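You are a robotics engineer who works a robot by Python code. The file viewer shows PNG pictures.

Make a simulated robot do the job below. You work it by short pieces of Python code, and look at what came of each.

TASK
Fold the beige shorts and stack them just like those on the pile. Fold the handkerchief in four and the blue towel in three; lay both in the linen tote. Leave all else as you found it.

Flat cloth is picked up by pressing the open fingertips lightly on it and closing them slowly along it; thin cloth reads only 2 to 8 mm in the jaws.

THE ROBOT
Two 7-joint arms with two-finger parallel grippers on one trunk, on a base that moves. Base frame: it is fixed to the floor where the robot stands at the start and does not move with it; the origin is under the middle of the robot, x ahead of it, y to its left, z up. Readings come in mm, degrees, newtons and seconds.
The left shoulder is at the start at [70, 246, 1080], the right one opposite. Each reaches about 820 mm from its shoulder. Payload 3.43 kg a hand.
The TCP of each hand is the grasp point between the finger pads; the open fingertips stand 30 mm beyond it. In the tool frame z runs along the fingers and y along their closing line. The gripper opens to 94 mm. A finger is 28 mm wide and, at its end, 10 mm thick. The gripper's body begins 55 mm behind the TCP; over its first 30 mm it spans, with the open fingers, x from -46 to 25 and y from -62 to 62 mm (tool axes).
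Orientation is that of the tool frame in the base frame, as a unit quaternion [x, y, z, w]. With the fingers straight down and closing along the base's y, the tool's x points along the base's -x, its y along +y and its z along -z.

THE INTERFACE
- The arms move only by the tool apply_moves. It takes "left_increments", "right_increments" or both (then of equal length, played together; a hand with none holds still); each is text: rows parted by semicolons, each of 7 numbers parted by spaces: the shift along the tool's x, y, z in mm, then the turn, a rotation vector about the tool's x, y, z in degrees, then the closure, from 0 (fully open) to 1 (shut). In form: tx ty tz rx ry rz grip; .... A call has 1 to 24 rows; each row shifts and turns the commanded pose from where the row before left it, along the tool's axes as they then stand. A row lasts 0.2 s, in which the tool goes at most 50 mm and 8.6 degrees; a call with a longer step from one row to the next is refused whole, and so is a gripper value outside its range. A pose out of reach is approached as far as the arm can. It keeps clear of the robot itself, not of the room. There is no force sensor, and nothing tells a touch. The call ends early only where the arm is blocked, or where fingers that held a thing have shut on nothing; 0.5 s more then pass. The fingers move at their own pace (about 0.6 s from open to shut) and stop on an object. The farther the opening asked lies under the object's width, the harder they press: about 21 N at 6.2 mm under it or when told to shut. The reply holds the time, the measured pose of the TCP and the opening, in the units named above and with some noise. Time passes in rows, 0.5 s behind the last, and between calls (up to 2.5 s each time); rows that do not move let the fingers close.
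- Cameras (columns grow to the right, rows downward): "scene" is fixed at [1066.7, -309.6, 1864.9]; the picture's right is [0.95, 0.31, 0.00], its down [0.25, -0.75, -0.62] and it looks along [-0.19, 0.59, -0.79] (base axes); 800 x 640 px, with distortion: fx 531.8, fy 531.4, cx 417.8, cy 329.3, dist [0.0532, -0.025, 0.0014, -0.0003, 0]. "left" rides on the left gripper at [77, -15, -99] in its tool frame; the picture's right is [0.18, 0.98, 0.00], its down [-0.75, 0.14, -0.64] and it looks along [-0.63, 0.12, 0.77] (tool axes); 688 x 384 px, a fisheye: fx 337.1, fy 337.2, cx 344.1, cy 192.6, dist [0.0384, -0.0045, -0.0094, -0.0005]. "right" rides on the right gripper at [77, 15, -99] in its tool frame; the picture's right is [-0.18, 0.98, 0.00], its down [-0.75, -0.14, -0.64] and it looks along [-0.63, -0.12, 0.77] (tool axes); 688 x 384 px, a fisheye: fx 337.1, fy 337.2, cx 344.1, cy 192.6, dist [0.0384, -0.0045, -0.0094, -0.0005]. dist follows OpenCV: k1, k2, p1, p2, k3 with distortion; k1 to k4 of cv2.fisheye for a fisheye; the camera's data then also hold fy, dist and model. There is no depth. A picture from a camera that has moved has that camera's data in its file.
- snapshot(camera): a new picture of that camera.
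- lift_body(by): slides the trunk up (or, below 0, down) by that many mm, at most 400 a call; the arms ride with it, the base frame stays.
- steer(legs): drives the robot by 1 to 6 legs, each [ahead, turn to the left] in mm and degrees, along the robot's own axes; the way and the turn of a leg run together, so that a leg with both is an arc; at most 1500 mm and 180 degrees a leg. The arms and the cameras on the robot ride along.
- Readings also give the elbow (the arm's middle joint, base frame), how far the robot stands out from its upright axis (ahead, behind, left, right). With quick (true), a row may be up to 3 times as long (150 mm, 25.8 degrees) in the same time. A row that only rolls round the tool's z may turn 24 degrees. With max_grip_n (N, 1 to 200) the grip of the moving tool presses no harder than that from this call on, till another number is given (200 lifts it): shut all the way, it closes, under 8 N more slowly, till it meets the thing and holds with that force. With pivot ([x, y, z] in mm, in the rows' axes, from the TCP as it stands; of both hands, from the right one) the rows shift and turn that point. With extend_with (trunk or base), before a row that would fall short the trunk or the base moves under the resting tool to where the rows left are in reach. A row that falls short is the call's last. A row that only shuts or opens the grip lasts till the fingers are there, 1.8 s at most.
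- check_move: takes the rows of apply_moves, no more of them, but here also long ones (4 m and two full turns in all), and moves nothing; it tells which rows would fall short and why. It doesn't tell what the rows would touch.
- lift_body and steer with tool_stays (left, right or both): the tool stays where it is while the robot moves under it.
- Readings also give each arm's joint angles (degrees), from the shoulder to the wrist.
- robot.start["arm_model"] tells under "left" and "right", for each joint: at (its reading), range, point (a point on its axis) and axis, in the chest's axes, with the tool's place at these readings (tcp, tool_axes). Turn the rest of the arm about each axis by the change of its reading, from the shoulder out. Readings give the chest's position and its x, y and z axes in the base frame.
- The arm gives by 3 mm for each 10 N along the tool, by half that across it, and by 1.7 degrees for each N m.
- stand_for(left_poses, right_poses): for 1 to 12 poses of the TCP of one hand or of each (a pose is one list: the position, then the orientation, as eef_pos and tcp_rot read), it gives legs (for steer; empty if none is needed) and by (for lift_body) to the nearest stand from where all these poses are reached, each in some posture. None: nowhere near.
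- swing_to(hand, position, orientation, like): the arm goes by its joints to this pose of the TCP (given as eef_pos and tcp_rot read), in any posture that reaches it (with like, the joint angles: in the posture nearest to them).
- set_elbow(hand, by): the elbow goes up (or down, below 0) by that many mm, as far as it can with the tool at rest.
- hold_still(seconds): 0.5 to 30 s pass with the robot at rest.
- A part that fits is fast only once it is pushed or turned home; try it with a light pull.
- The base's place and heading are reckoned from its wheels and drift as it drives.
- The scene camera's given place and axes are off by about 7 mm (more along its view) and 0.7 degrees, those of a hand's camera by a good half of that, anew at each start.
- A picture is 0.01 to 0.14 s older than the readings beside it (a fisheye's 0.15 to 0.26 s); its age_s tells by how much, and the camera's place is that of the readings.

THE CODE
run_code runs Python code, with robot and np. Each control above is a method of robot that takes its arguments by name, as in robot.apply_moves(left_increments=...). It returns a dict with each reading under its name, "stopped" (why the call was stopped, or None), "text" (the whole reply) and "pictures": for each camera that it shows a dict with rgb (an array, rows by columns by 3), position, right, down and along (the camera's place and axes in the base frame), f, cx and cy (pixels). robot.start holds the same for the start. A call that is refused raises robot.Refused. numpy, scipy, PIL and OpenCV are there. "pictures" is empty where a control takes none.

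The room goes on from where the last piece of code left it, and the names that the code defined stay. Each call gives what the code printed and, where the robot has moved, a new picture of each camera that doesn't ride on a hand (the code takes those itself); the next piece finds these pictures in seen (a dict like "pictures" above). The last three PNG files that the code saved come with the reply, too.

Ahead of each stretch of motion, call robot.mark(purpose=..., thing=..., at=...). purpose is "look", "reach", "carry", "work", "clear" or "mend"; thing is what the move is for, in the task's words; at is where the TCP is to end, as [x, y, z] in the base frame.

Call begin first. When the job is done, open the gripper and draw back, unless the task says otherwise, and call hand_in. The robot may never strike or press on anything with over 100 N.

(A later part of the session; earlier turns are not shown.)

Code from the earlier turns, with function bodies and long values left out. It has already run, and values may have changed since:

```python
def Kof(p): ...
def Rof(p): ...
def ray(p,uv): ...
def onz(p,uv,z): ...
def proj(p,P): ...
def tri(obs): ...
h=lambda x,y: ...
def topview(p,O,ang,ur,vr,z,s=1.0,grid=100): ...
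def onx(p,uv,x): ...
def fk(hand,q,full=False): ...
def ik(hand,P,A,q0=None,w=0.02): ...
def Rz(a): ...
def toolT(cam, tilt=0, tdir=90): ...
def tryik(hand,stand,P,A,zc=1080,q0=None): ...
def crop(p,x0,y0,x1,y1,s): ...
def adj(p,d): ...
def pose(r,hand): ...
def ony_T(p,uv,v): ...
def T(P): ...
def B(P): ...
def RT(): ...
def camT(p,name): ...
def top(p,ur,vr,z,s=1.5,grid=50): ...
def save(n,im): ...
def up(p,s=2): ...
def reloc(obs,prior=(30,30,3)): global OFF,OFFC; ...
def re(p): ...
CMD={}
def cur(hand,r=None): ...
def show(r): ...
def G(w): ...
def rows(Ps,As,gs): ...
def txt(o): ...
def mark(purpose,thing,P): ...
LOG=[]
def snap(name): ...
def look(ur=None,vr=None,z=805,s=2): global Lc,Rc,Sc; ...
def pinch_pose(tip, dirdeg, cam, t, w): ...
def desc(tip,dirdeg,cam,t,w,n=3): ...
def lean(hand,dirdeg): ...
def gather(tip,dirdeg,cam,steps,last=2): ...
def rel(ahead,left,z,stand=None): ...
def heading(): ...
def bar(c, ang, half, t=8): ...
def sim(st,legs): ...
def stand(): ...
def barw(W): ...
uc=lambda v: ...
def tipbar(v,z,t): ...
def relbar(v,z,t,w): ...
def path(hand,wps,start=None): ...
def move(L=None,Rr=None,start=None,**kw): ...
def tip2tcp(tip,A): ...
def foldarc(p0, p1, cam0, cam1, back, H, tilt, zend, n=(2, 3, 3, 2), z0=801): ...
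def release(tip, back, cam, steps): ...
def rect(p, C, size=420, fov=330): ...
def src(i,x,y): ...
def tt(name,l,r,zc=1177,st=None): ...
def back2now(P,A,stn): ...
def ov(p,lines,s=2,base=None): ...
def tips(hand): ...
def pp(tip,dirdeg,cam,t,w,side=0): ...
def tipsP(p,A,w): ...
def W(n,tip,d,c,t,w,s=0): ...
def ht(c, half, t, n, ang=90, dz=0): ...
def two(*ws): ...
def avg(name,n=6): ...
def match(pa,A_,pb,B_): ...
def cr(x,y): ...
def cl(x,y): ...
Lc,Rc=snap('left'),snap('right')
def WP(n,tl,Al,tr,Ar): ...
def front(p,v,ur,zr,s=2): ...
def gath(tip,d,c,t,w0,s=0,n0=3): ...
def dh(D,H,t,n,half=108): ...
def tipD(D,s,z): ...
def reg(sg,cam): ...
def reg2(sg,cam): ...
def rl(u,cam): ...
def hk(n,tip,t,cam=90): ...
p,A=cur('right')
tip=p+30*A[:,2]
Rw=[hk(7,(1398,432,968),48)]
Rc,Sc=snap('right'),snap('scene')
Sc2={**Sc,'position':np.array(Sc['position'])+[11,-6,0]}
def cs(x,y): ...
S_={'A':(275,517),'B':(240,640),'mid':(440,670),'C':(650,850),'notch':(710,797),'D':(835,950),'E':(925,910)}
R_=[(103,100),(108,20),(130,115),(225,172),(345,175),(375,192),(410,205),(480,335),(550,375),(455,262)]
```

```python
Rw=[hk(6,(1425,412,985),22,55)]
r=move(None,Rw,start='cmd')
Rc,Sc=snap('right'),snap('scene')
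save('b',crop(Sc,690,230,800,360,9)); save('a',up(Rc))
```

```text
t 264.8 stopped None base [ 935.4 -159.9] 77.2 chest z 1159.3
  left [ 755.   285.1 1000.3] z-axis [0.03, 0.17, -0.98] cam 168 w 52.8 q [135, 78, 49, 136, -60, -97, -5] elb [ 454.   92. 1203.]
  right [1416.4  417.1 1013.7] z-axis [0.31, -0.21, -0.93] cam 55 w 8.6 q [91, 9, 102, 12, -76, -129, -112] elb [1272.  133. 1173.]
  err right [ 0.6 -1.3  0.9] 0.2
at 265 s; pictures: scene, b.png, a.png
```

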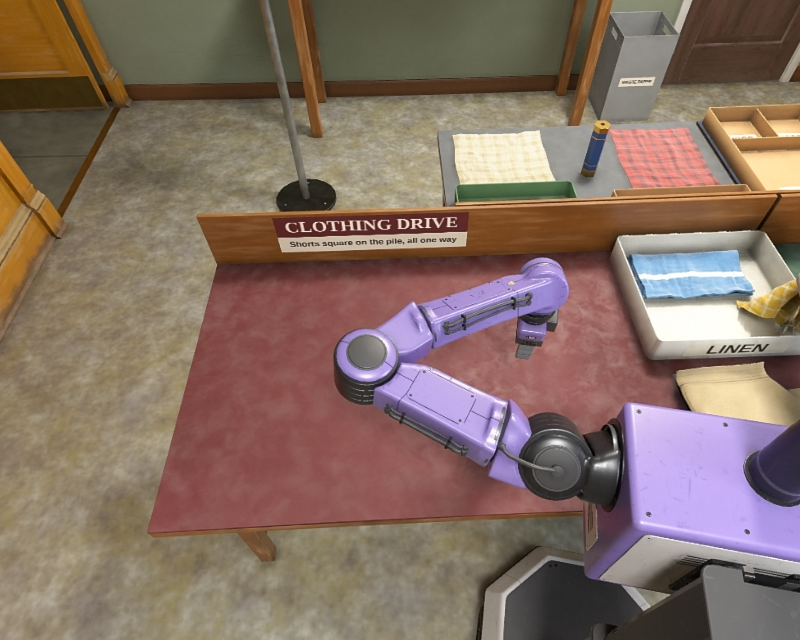

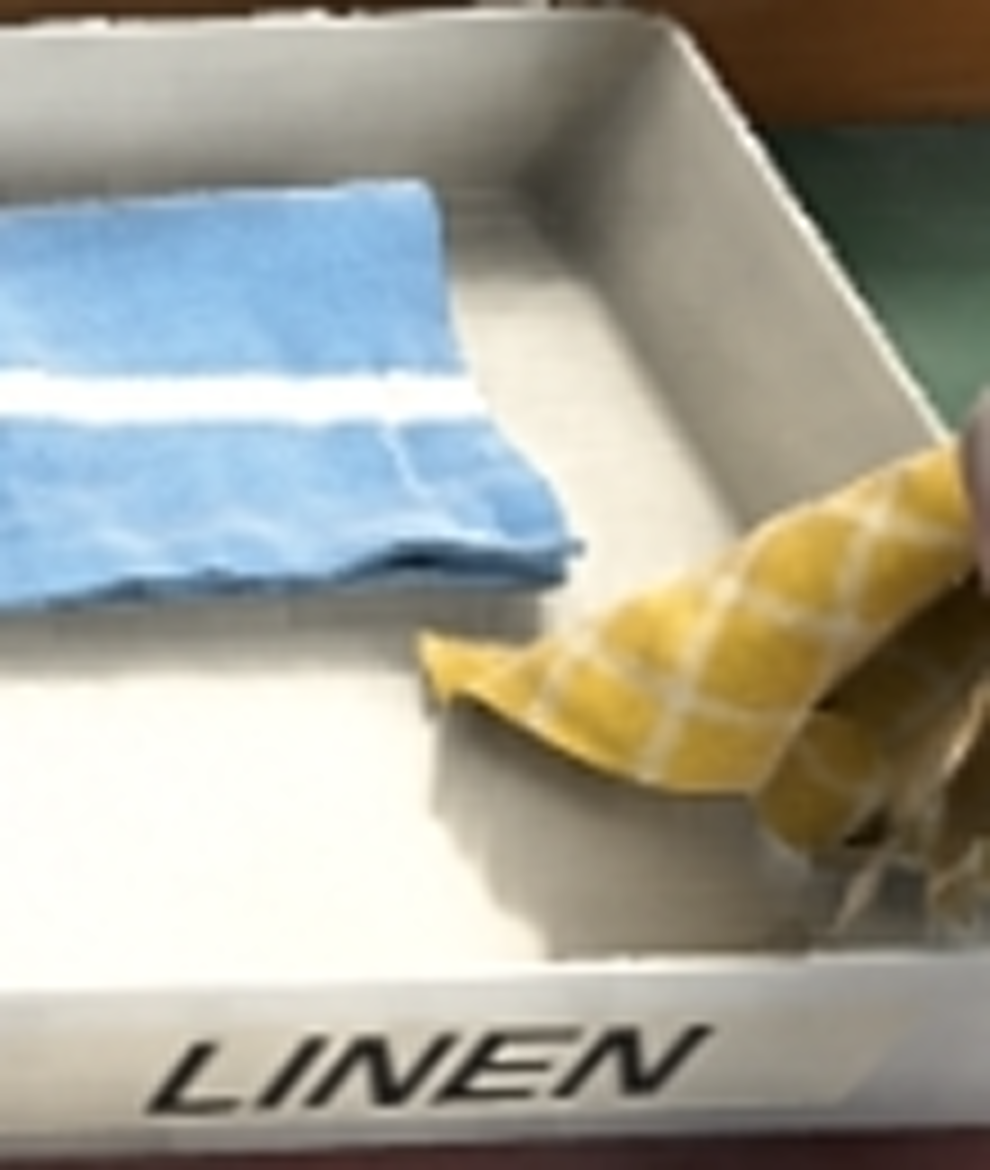

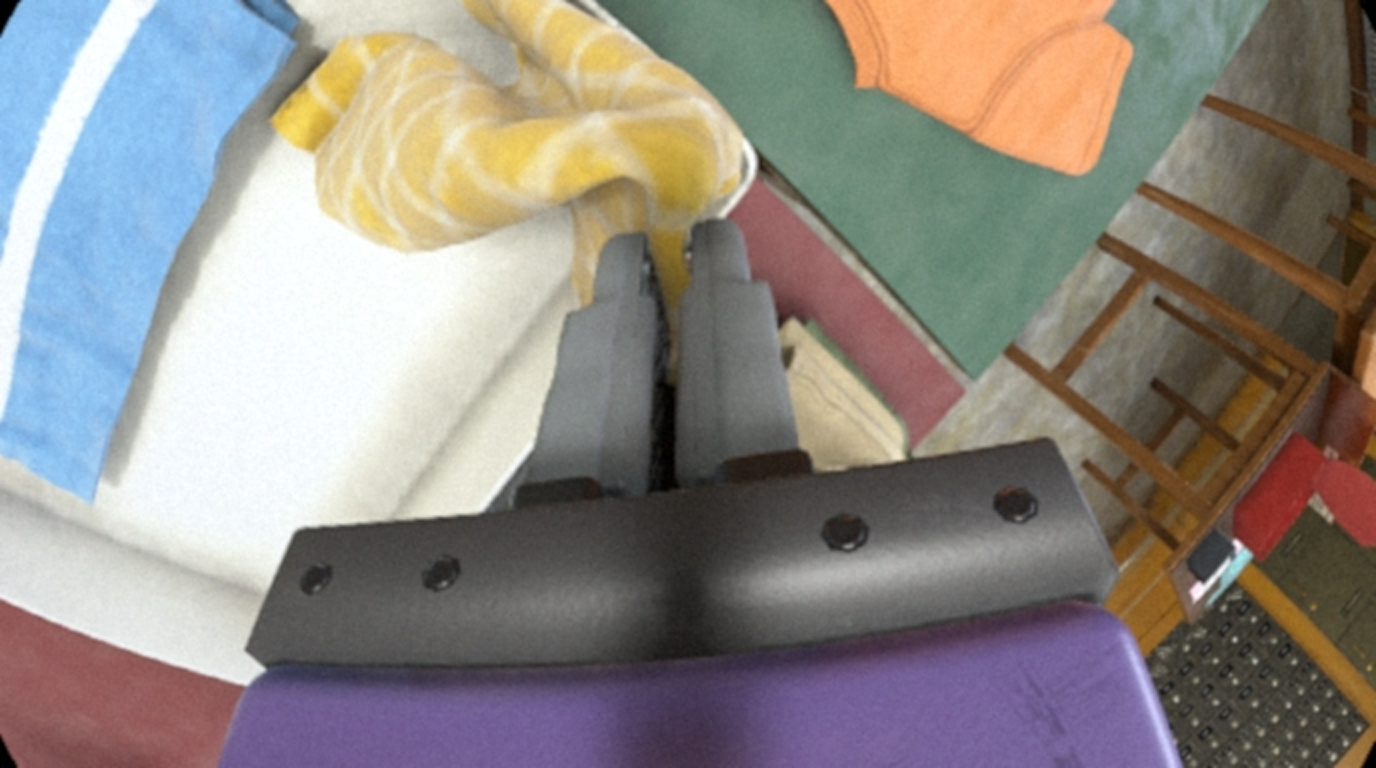

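```python
Rc,Sc=snap('right'),snap('scene')
Sc2={**Sc,'position':np.array(Sc['position'])+[11,-6,0]}
p,A=cur('right'); tip=p+30*A[:,2]
X,e=tri([(Sc2,cs(420,635)),(Rc,h(272,122))]); print(X,e,np.linalg.norm(X-tip))
print('towel NR',tri([(Sc2,cs(565,580)),(Rc,h(297,42))]),'NL',tri([(Sc2,(646,298)),(Rc,h(93,503))]))
save('a',crop(Rc,120,0,400,170,5)); save('b',crop(Sc,725,265,800,345,13))
k=[i for i,p_ in enumerate(LOG) if p_['name']=='right'][-5:]; print(k)
```

```text
[1364.2  507.2  811.8] [2.5, 2.5] 208.24023820743187
towel NR (array([1400.8,  515. ,  825.3]), [3.3, 3.3]) NL (array([1133.9,  513.8,  824.5]), [1.4, 1.4])
[187, 189, 191, 193, 195]
at 266 s; pictures: a.png, b.png
```

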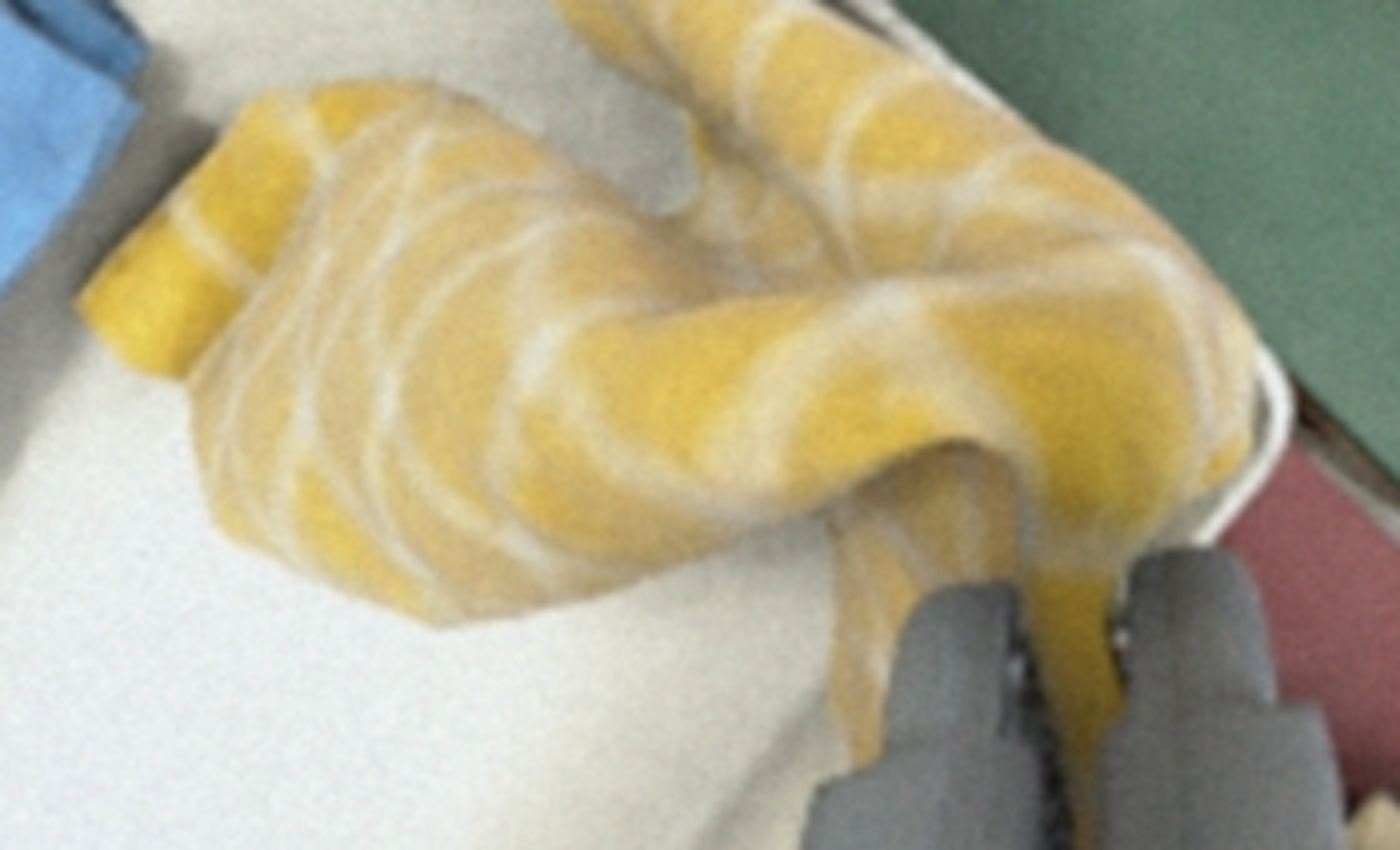

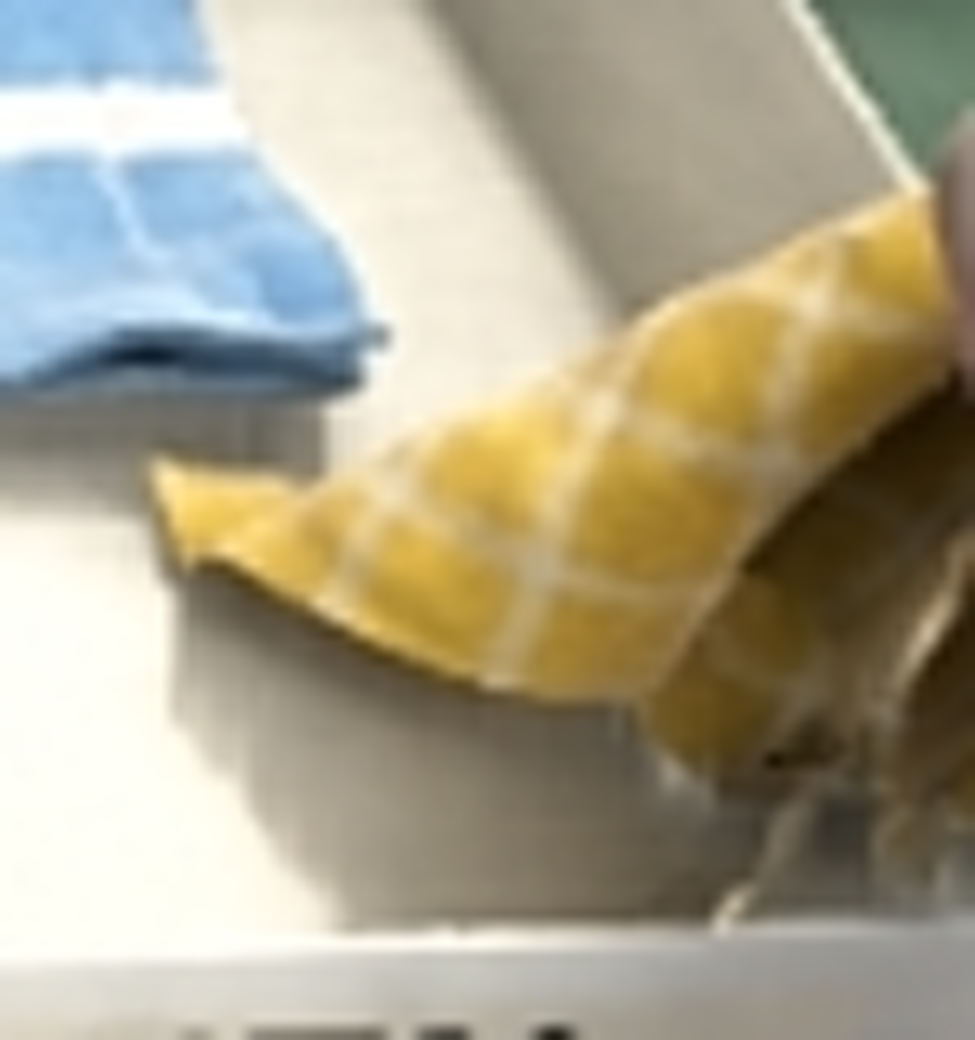

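```python
Rw=[hk(4,(1370,412,968),24,60),hk(4,(1305,420,928),28,72),hk(4,(1245,428,872),28,85),hk(4,(1205,432,826),20,90)]
r=move(None,Rw,start='cmd')
Rc,Sc=snap('right'),snap('scene')
save('b',crop(Sc,640,230,800,370,7)); save('a',up(Rc))
```

```text
t 269.4 stopped None base [ 935.4 -159.9] 77.2 chest z 1159.9
  left [ 755.   285.1 1000.3] z-axis [0.03, 0.17, -0.98] cam 168 w 52.8 q [135, 78, 49, 136, -61, -97, -6] elb [ 454.   92. 1204.]
  right [1195.   431.1  854.5] z-axis [0.35, -0.0, -0.94] cam 90 w 8.6 q [72, 7, 101, 48, -88, -115, -114] elb [1258.  124. 1076.]
  err right [ 0.2 -0.9  0.3] 0.3
at 270 s; pictures: scene, b.png, a.png
```

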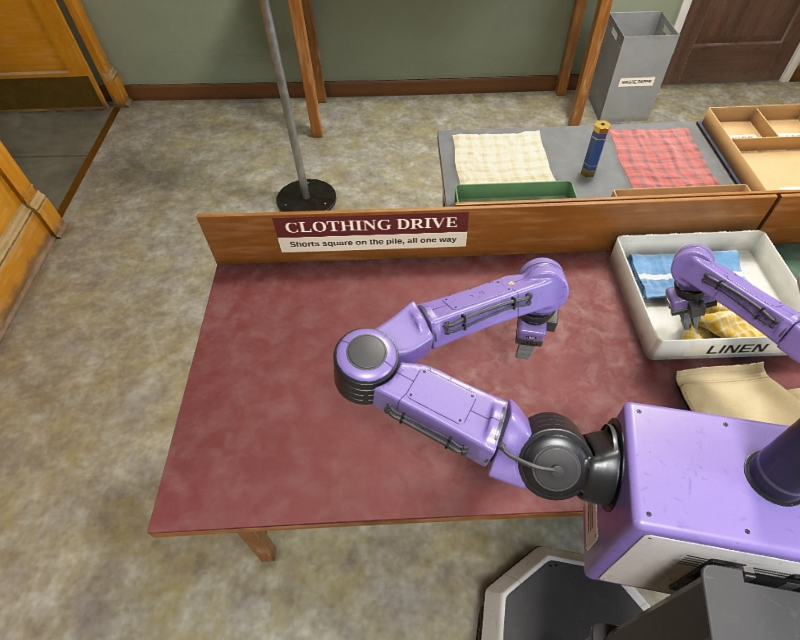

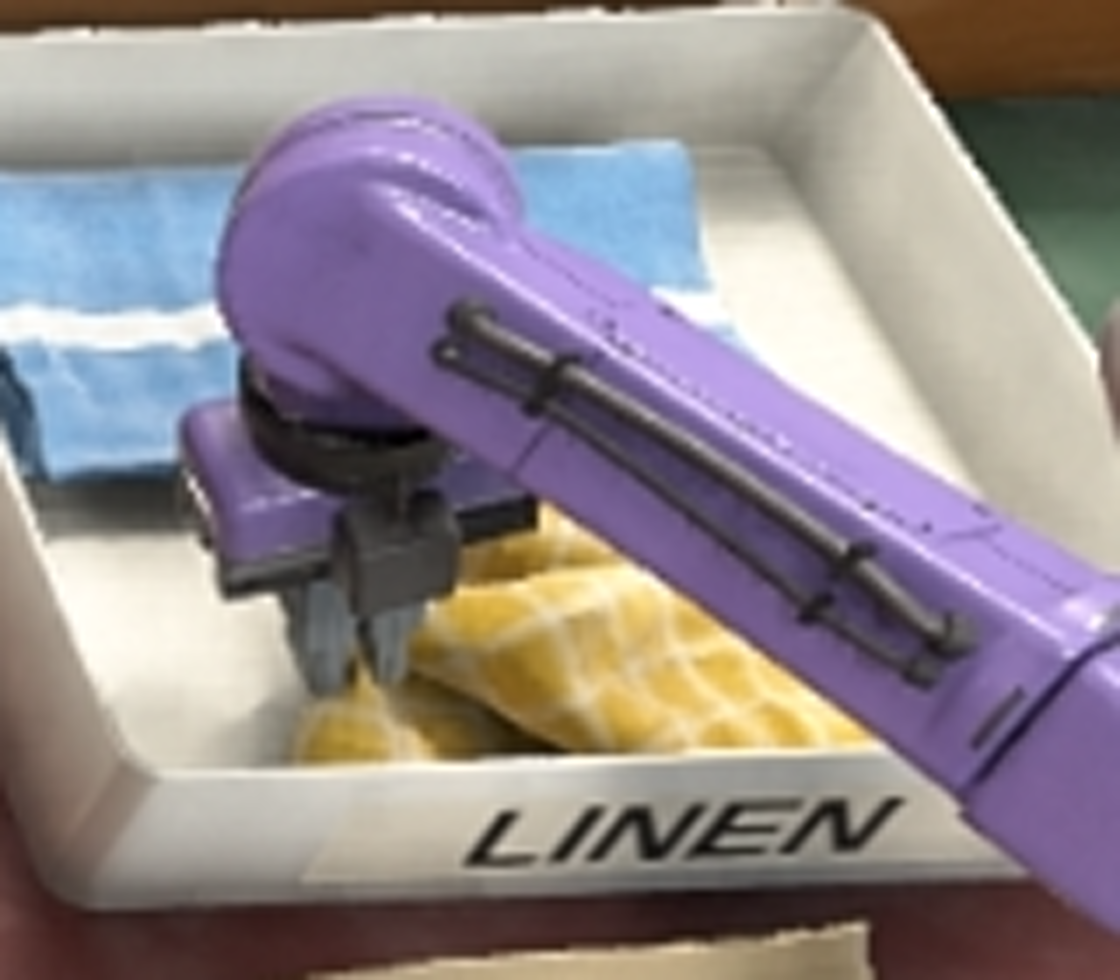

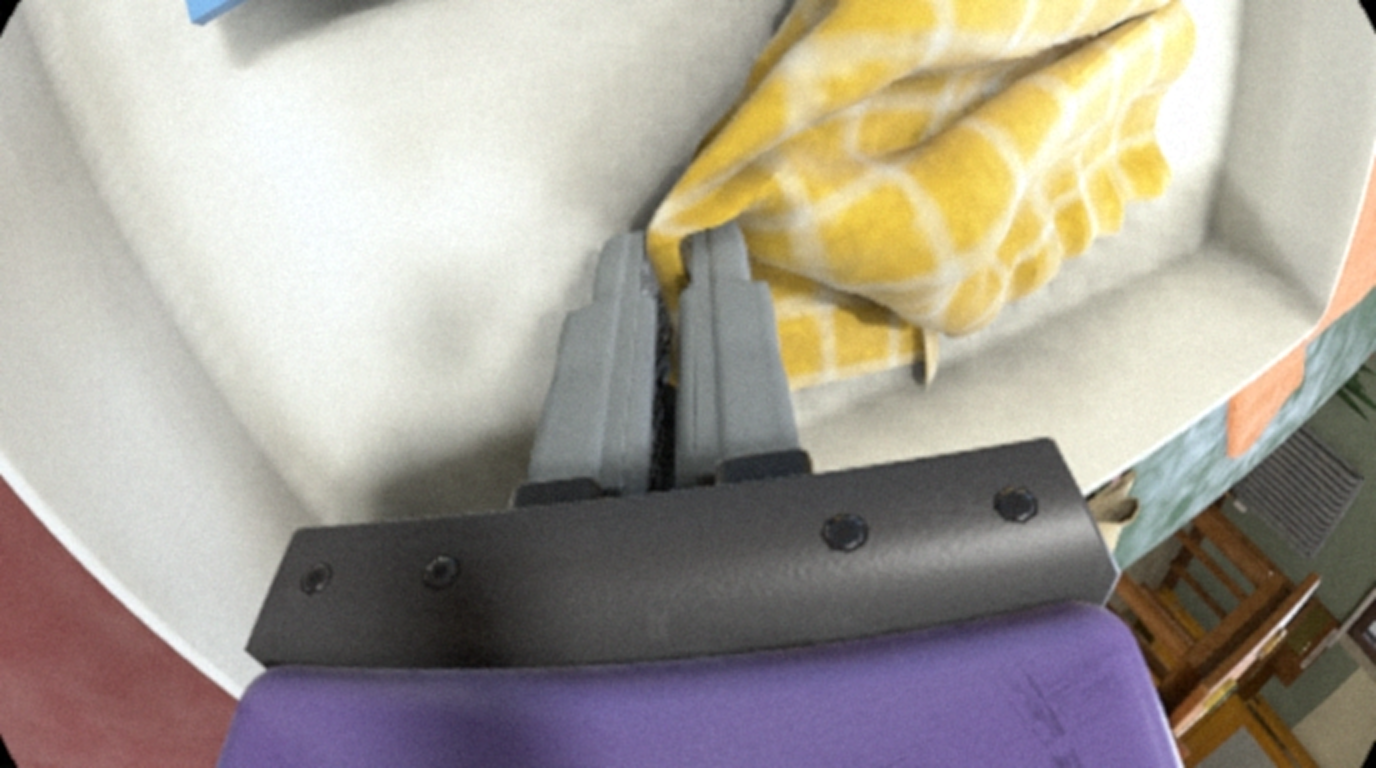

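```python
legs=[[135,21]]; stn=tuple(sim(stand(),legs))
Af=toolT(30,20,90); pr,Ar=back2now(tip2tcp((935,440,1170),Af),Af,stn); print(pr)
Alf=toolT(185,28,20); pl,Al=back2now((660,400,1010),Alf,stn)
Rw=[hk(4,(1250,430,900),18,88),hk(5,(1290,425,1060),14,75),(5,np.array([1220,370,1190]),toolT(45,18,20),None),(6,pr,Ar,None)]
Lw=[(14,None,None,None),(6,pl,Al,40)]
move(Lw,Rw,check=True,start='cmd')
```

```text
end [940.9 -25.8  98.2] column max v -74 nearest leg 510
[1093.2  267.4 1198.2]
left 20 rows max 20.1 4.6
right 20 rows max 37.4 6.9
every row is in reach
at 270 s; pictures: scene
```

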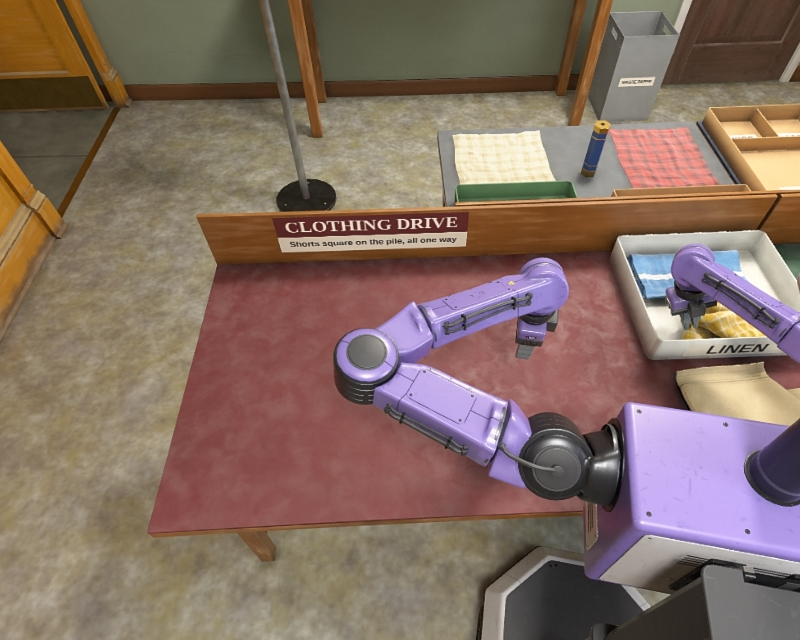

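```python
mark('mend','handkerchief',(935,430,1198))
r=move(Lw,Rw,start='cmd')
r=robot.steer(legs=legs); show(r)
for hd in('left','right'): CMD[hd]=cur(hd)
look(); save('b',crop(Sc,500,140,720,380,5))
```

```text
t 274.5 stopped None base [ 935.4 -159.9] 77.2 chest z 1160.2
  left [ 826.   338.  1010.8] z-axis [0.47, -0.01, -0.88] cam 162 w 41.8 q [125, 70, 55, 117, -43, -71, -37] elb [ 478.  128. 1217.]
  right [1093.9  265.9 1198. ] z-axis [0.12, 0.32, -0.94] cam 8 w 8.4 q [131, 30, 83, 105, -36, -112, -2] elb [1352.   26. 1331.]
  err left [ 0.2 -0.3  0.8] 0.3
  err right [ 0.8 -1.6 -0.2] 0.2
t 276.5 stopped None base [936.9 -26.9] 98.7 chest z 1160.2
  left [ 657.   396.9 1009.6] z-axis [0.44, 0.16, -0.88] cam -177 w 41.8 q [125, 69, 54, 117, -43, -71, -36] elb [ 409.   76. 1217.]
  right [ 932.   427.  1197.8] z-axis [-0.0, 0.34, -0.94] cam 29 w 8.6 q [131, 30, 83, 105, -36, -112, -2] elb [1260.  296. 1331.]
at 277 s; pictures: scene, a.png, b.png
```

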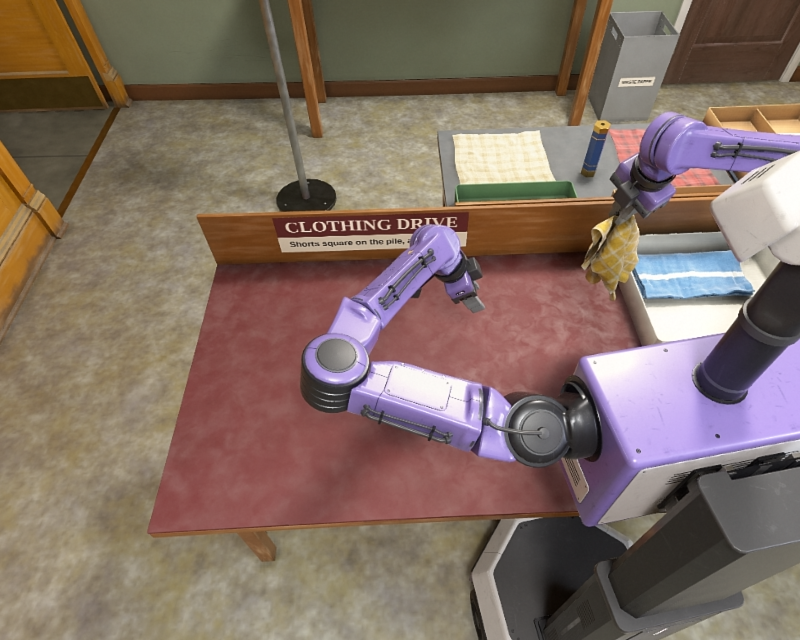

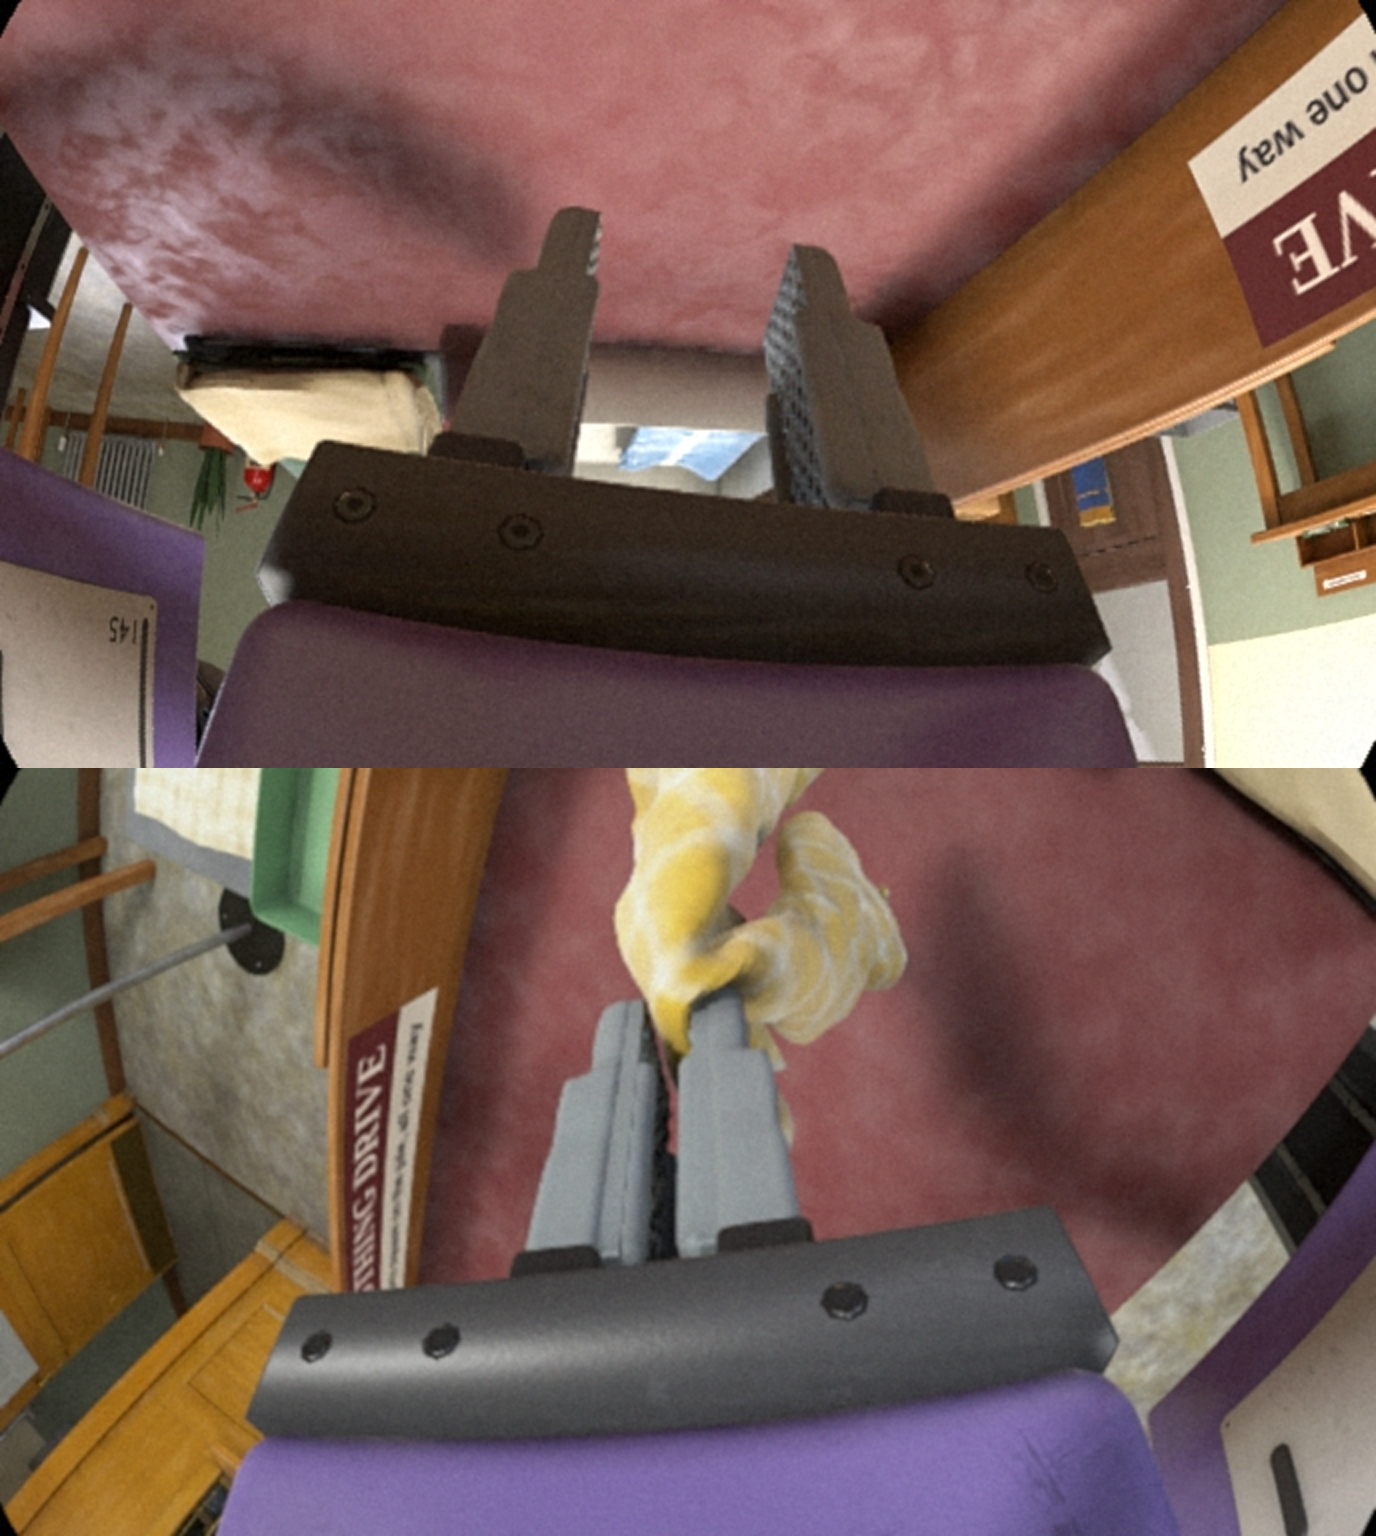

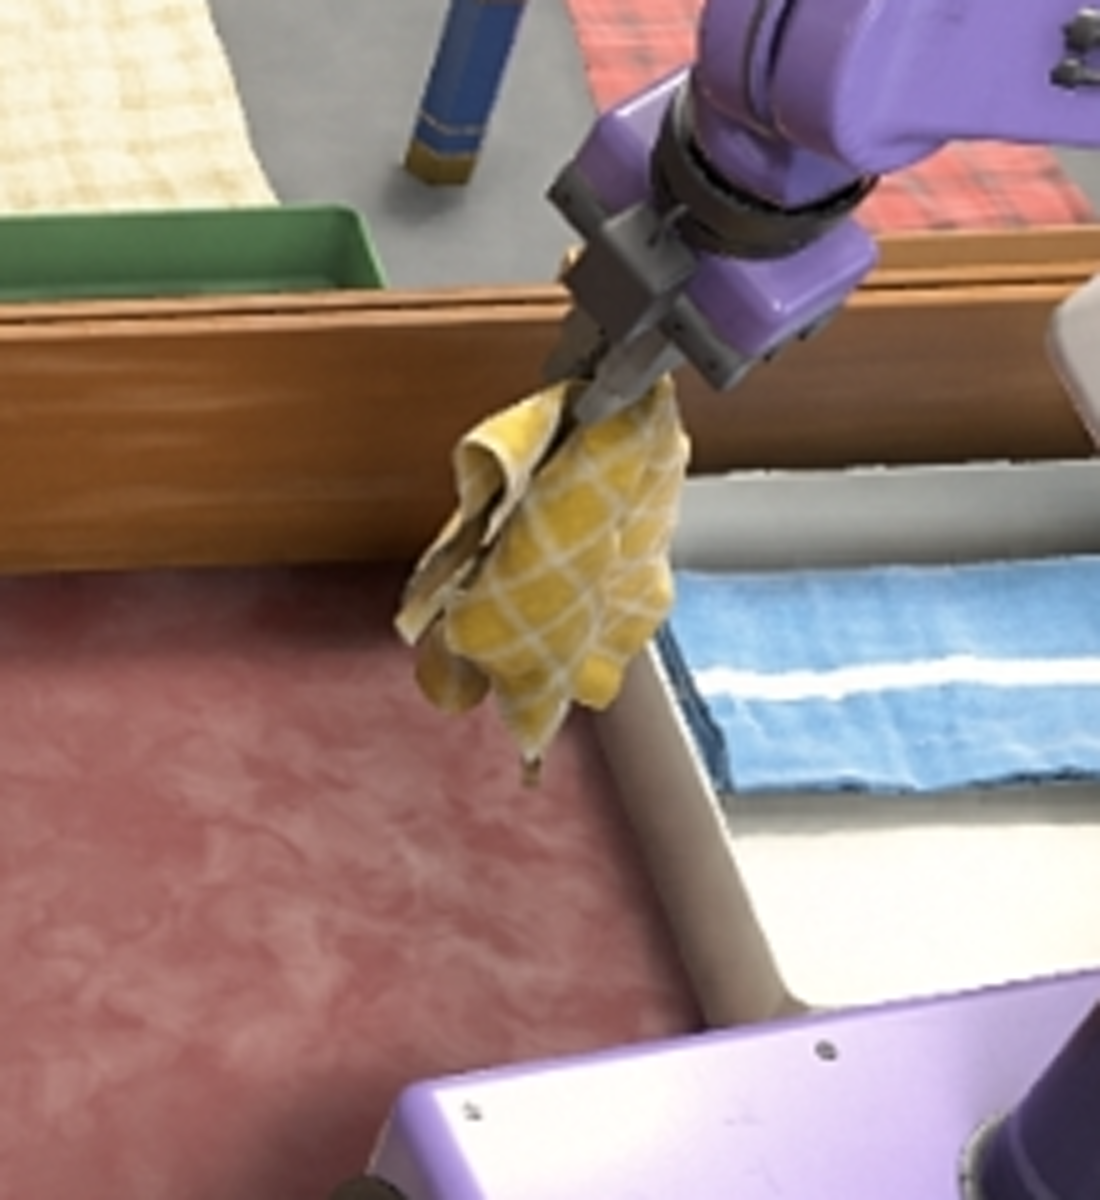

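```python
p,A=CMD['right']; pl,Al=CMD['left']
Ar=toolT(20,12,90)
r=move([(6,np.array([735,415,1000.]),toolT(180,38,5),60)],[(6,tip2tcp((935,435,1035),Ar),Ar,None)],start='cmd')
look(); save('b',crop(Sc,520,220,680,380,7)); save('c',crop(Lc,230,20,460,250,5))
```

```text
t 281.4 stopped None base [936.9 -26.9] 98.7 chest z 1159.9
  left [ 736.   414.1 1000.5] z-axis [0.62, 0.05, -0.79] cam 179 w 60.0 q [115, 58, 60, 111, -31, -62, -48] elb [ 432.  133. 1220.]
  right [ 935.9  427.5 1064.8] z-axis [-0.0, 0.21, -0.98] cam 19 w 8.6 q [118, 32, 76, 112, -49, -99, 6] elb [1265.  326. 1278.]
  err left [ 1.  -0.9  0.5] 0.2
  err right [ 0.9 -1.2  0.5] 0.4
at 281 s; pictures: scene, a.png, b.png, c.png
```

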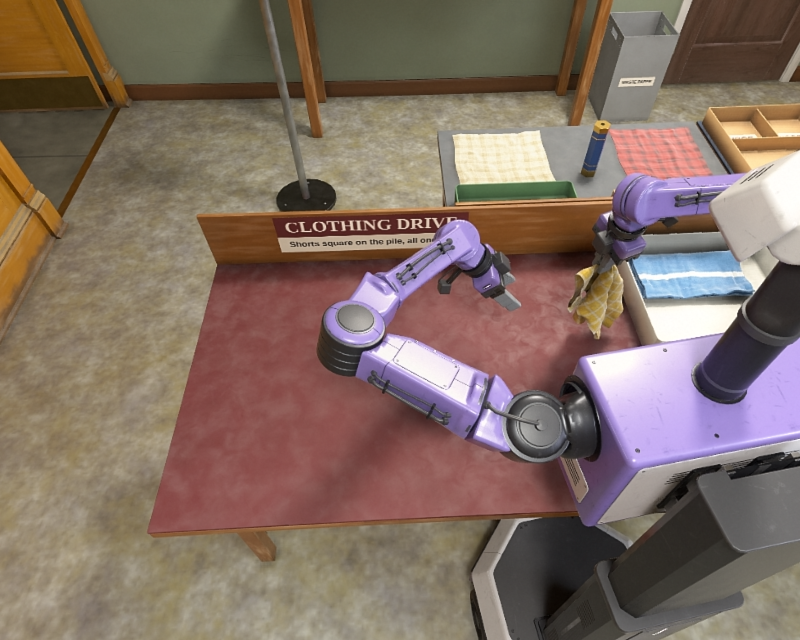

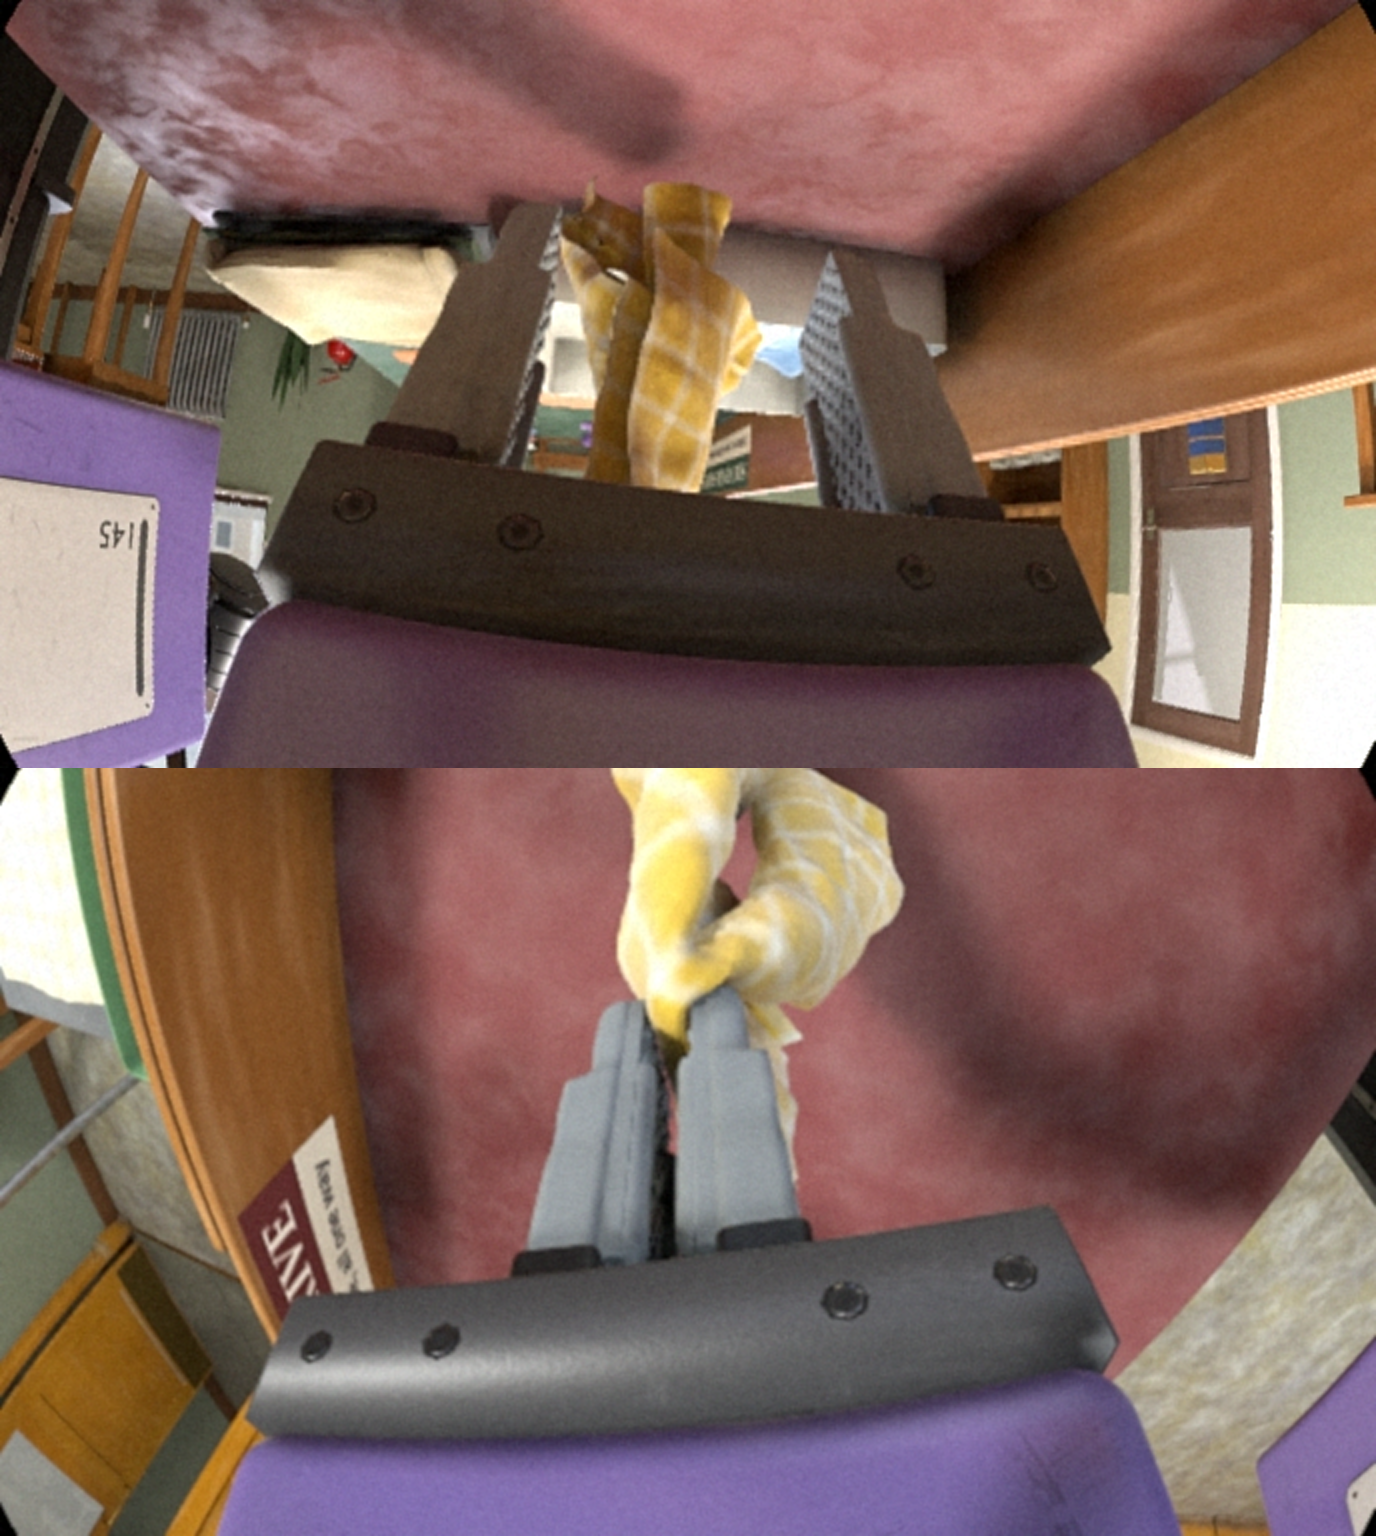

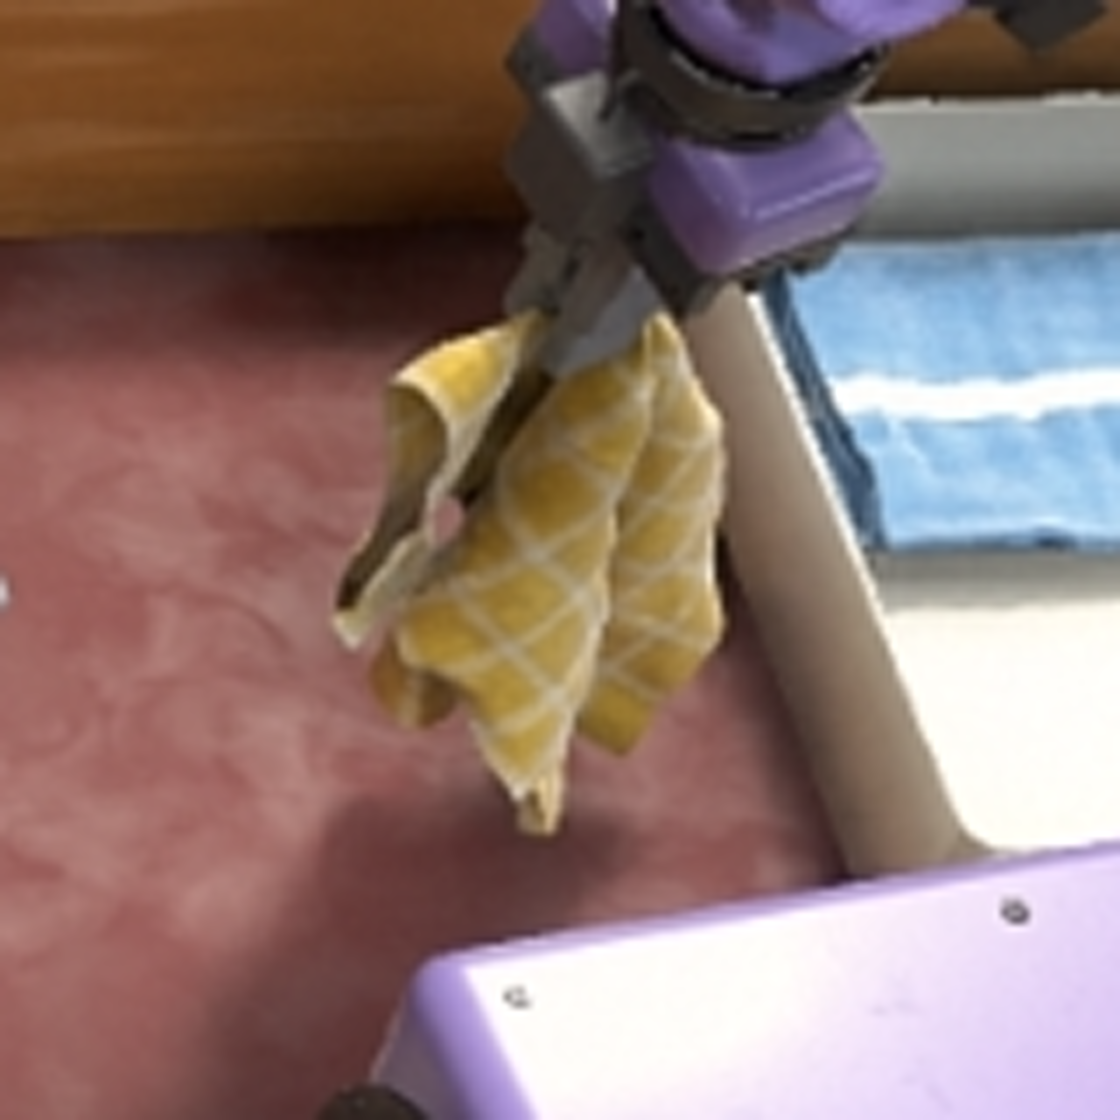

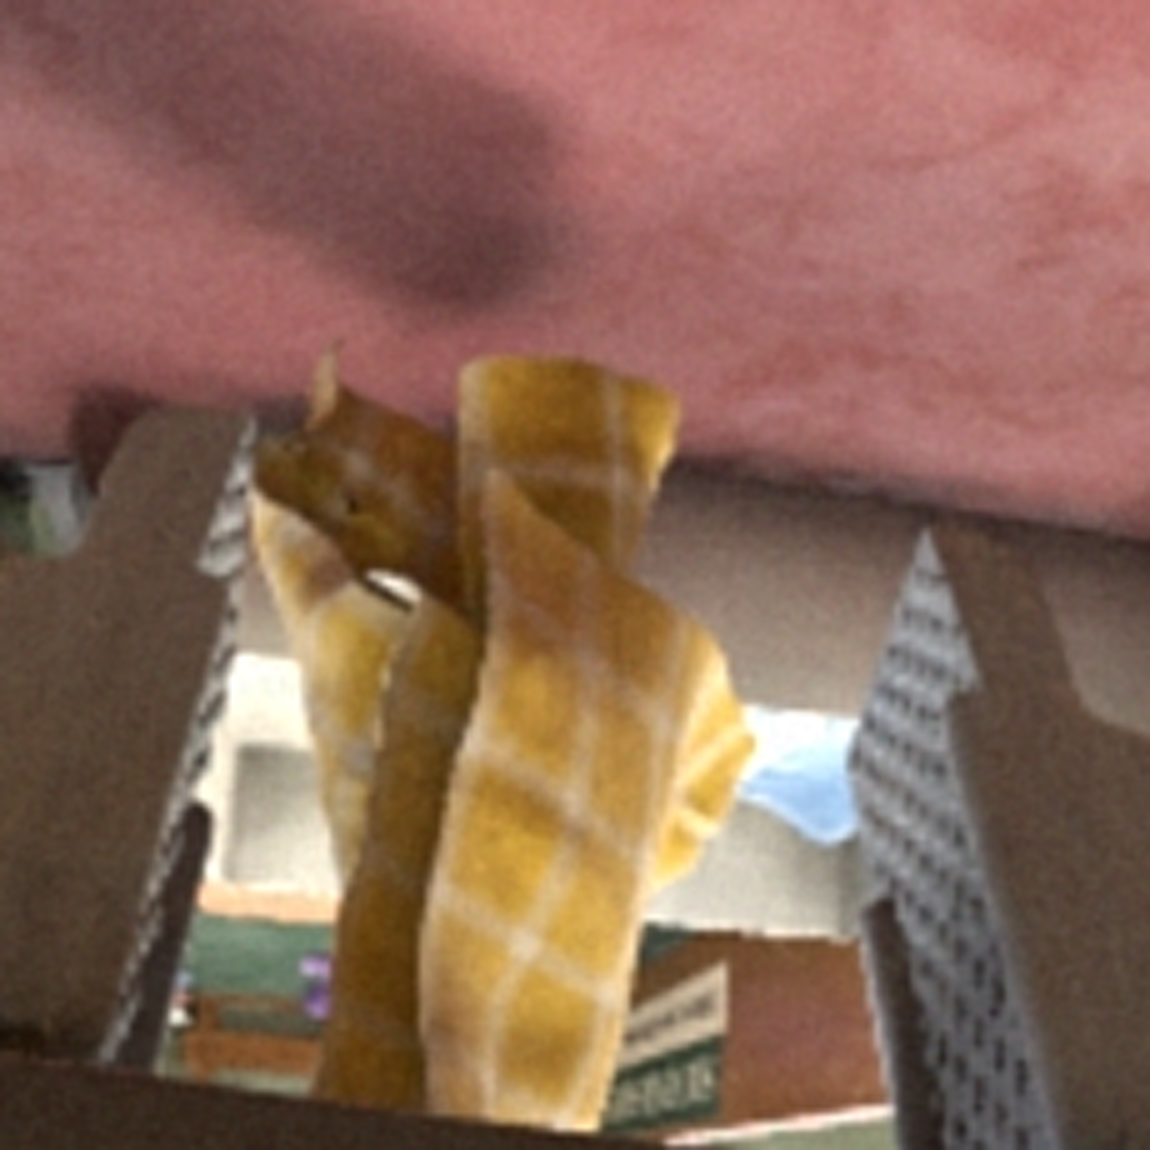

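```python
Lc,Rc,Sc=snap('left'),snap('right'),snap('scene')
save('b',crop(Sc,550,250,640,350,11)); save('c',crop(Lc,260,70,400,250,6)); save('a',crop(Rc,290,0,470,240,5))
p,A=cur('right'); tip=p+30*A[:,2]
for off in([0,0,0],[11,-2,0]):
    S_={**Sc,'position':np.array(Sc['position'])+off}; print(off,[((proj(S_,p+A@[x,y,30])[0]+.5-[550,250])*11).round().tolist() for x,y in[(-14,14),(14,14),(-14,-14),(-14,4)]])
print(A)
print('tote far-left bottom/top',onz(Lc,h(945,262),800),onz(Lc,h(946,348),882))
```

```text
[0, 0, 0] [[576.0, 265.0], [703.0, 219.0], [501.0, 151.0], [549.0, 224.0]]
[11, -2, 0] [[516.0, 260.0], [643.0, 213.0], [442.0, 145.0], [489.0, 219.0]]
[[ 0.9  0.3 -0. ]
 [ 0.3 -0.9  0.2]
 [ 0.1 -0.2 -1. ]]
tote far-left bottom/top [1092.3  687.2  800. ] [1080.9  676.8  882. ]
at 281 s; pictures: b.png, c.png, a.png
```

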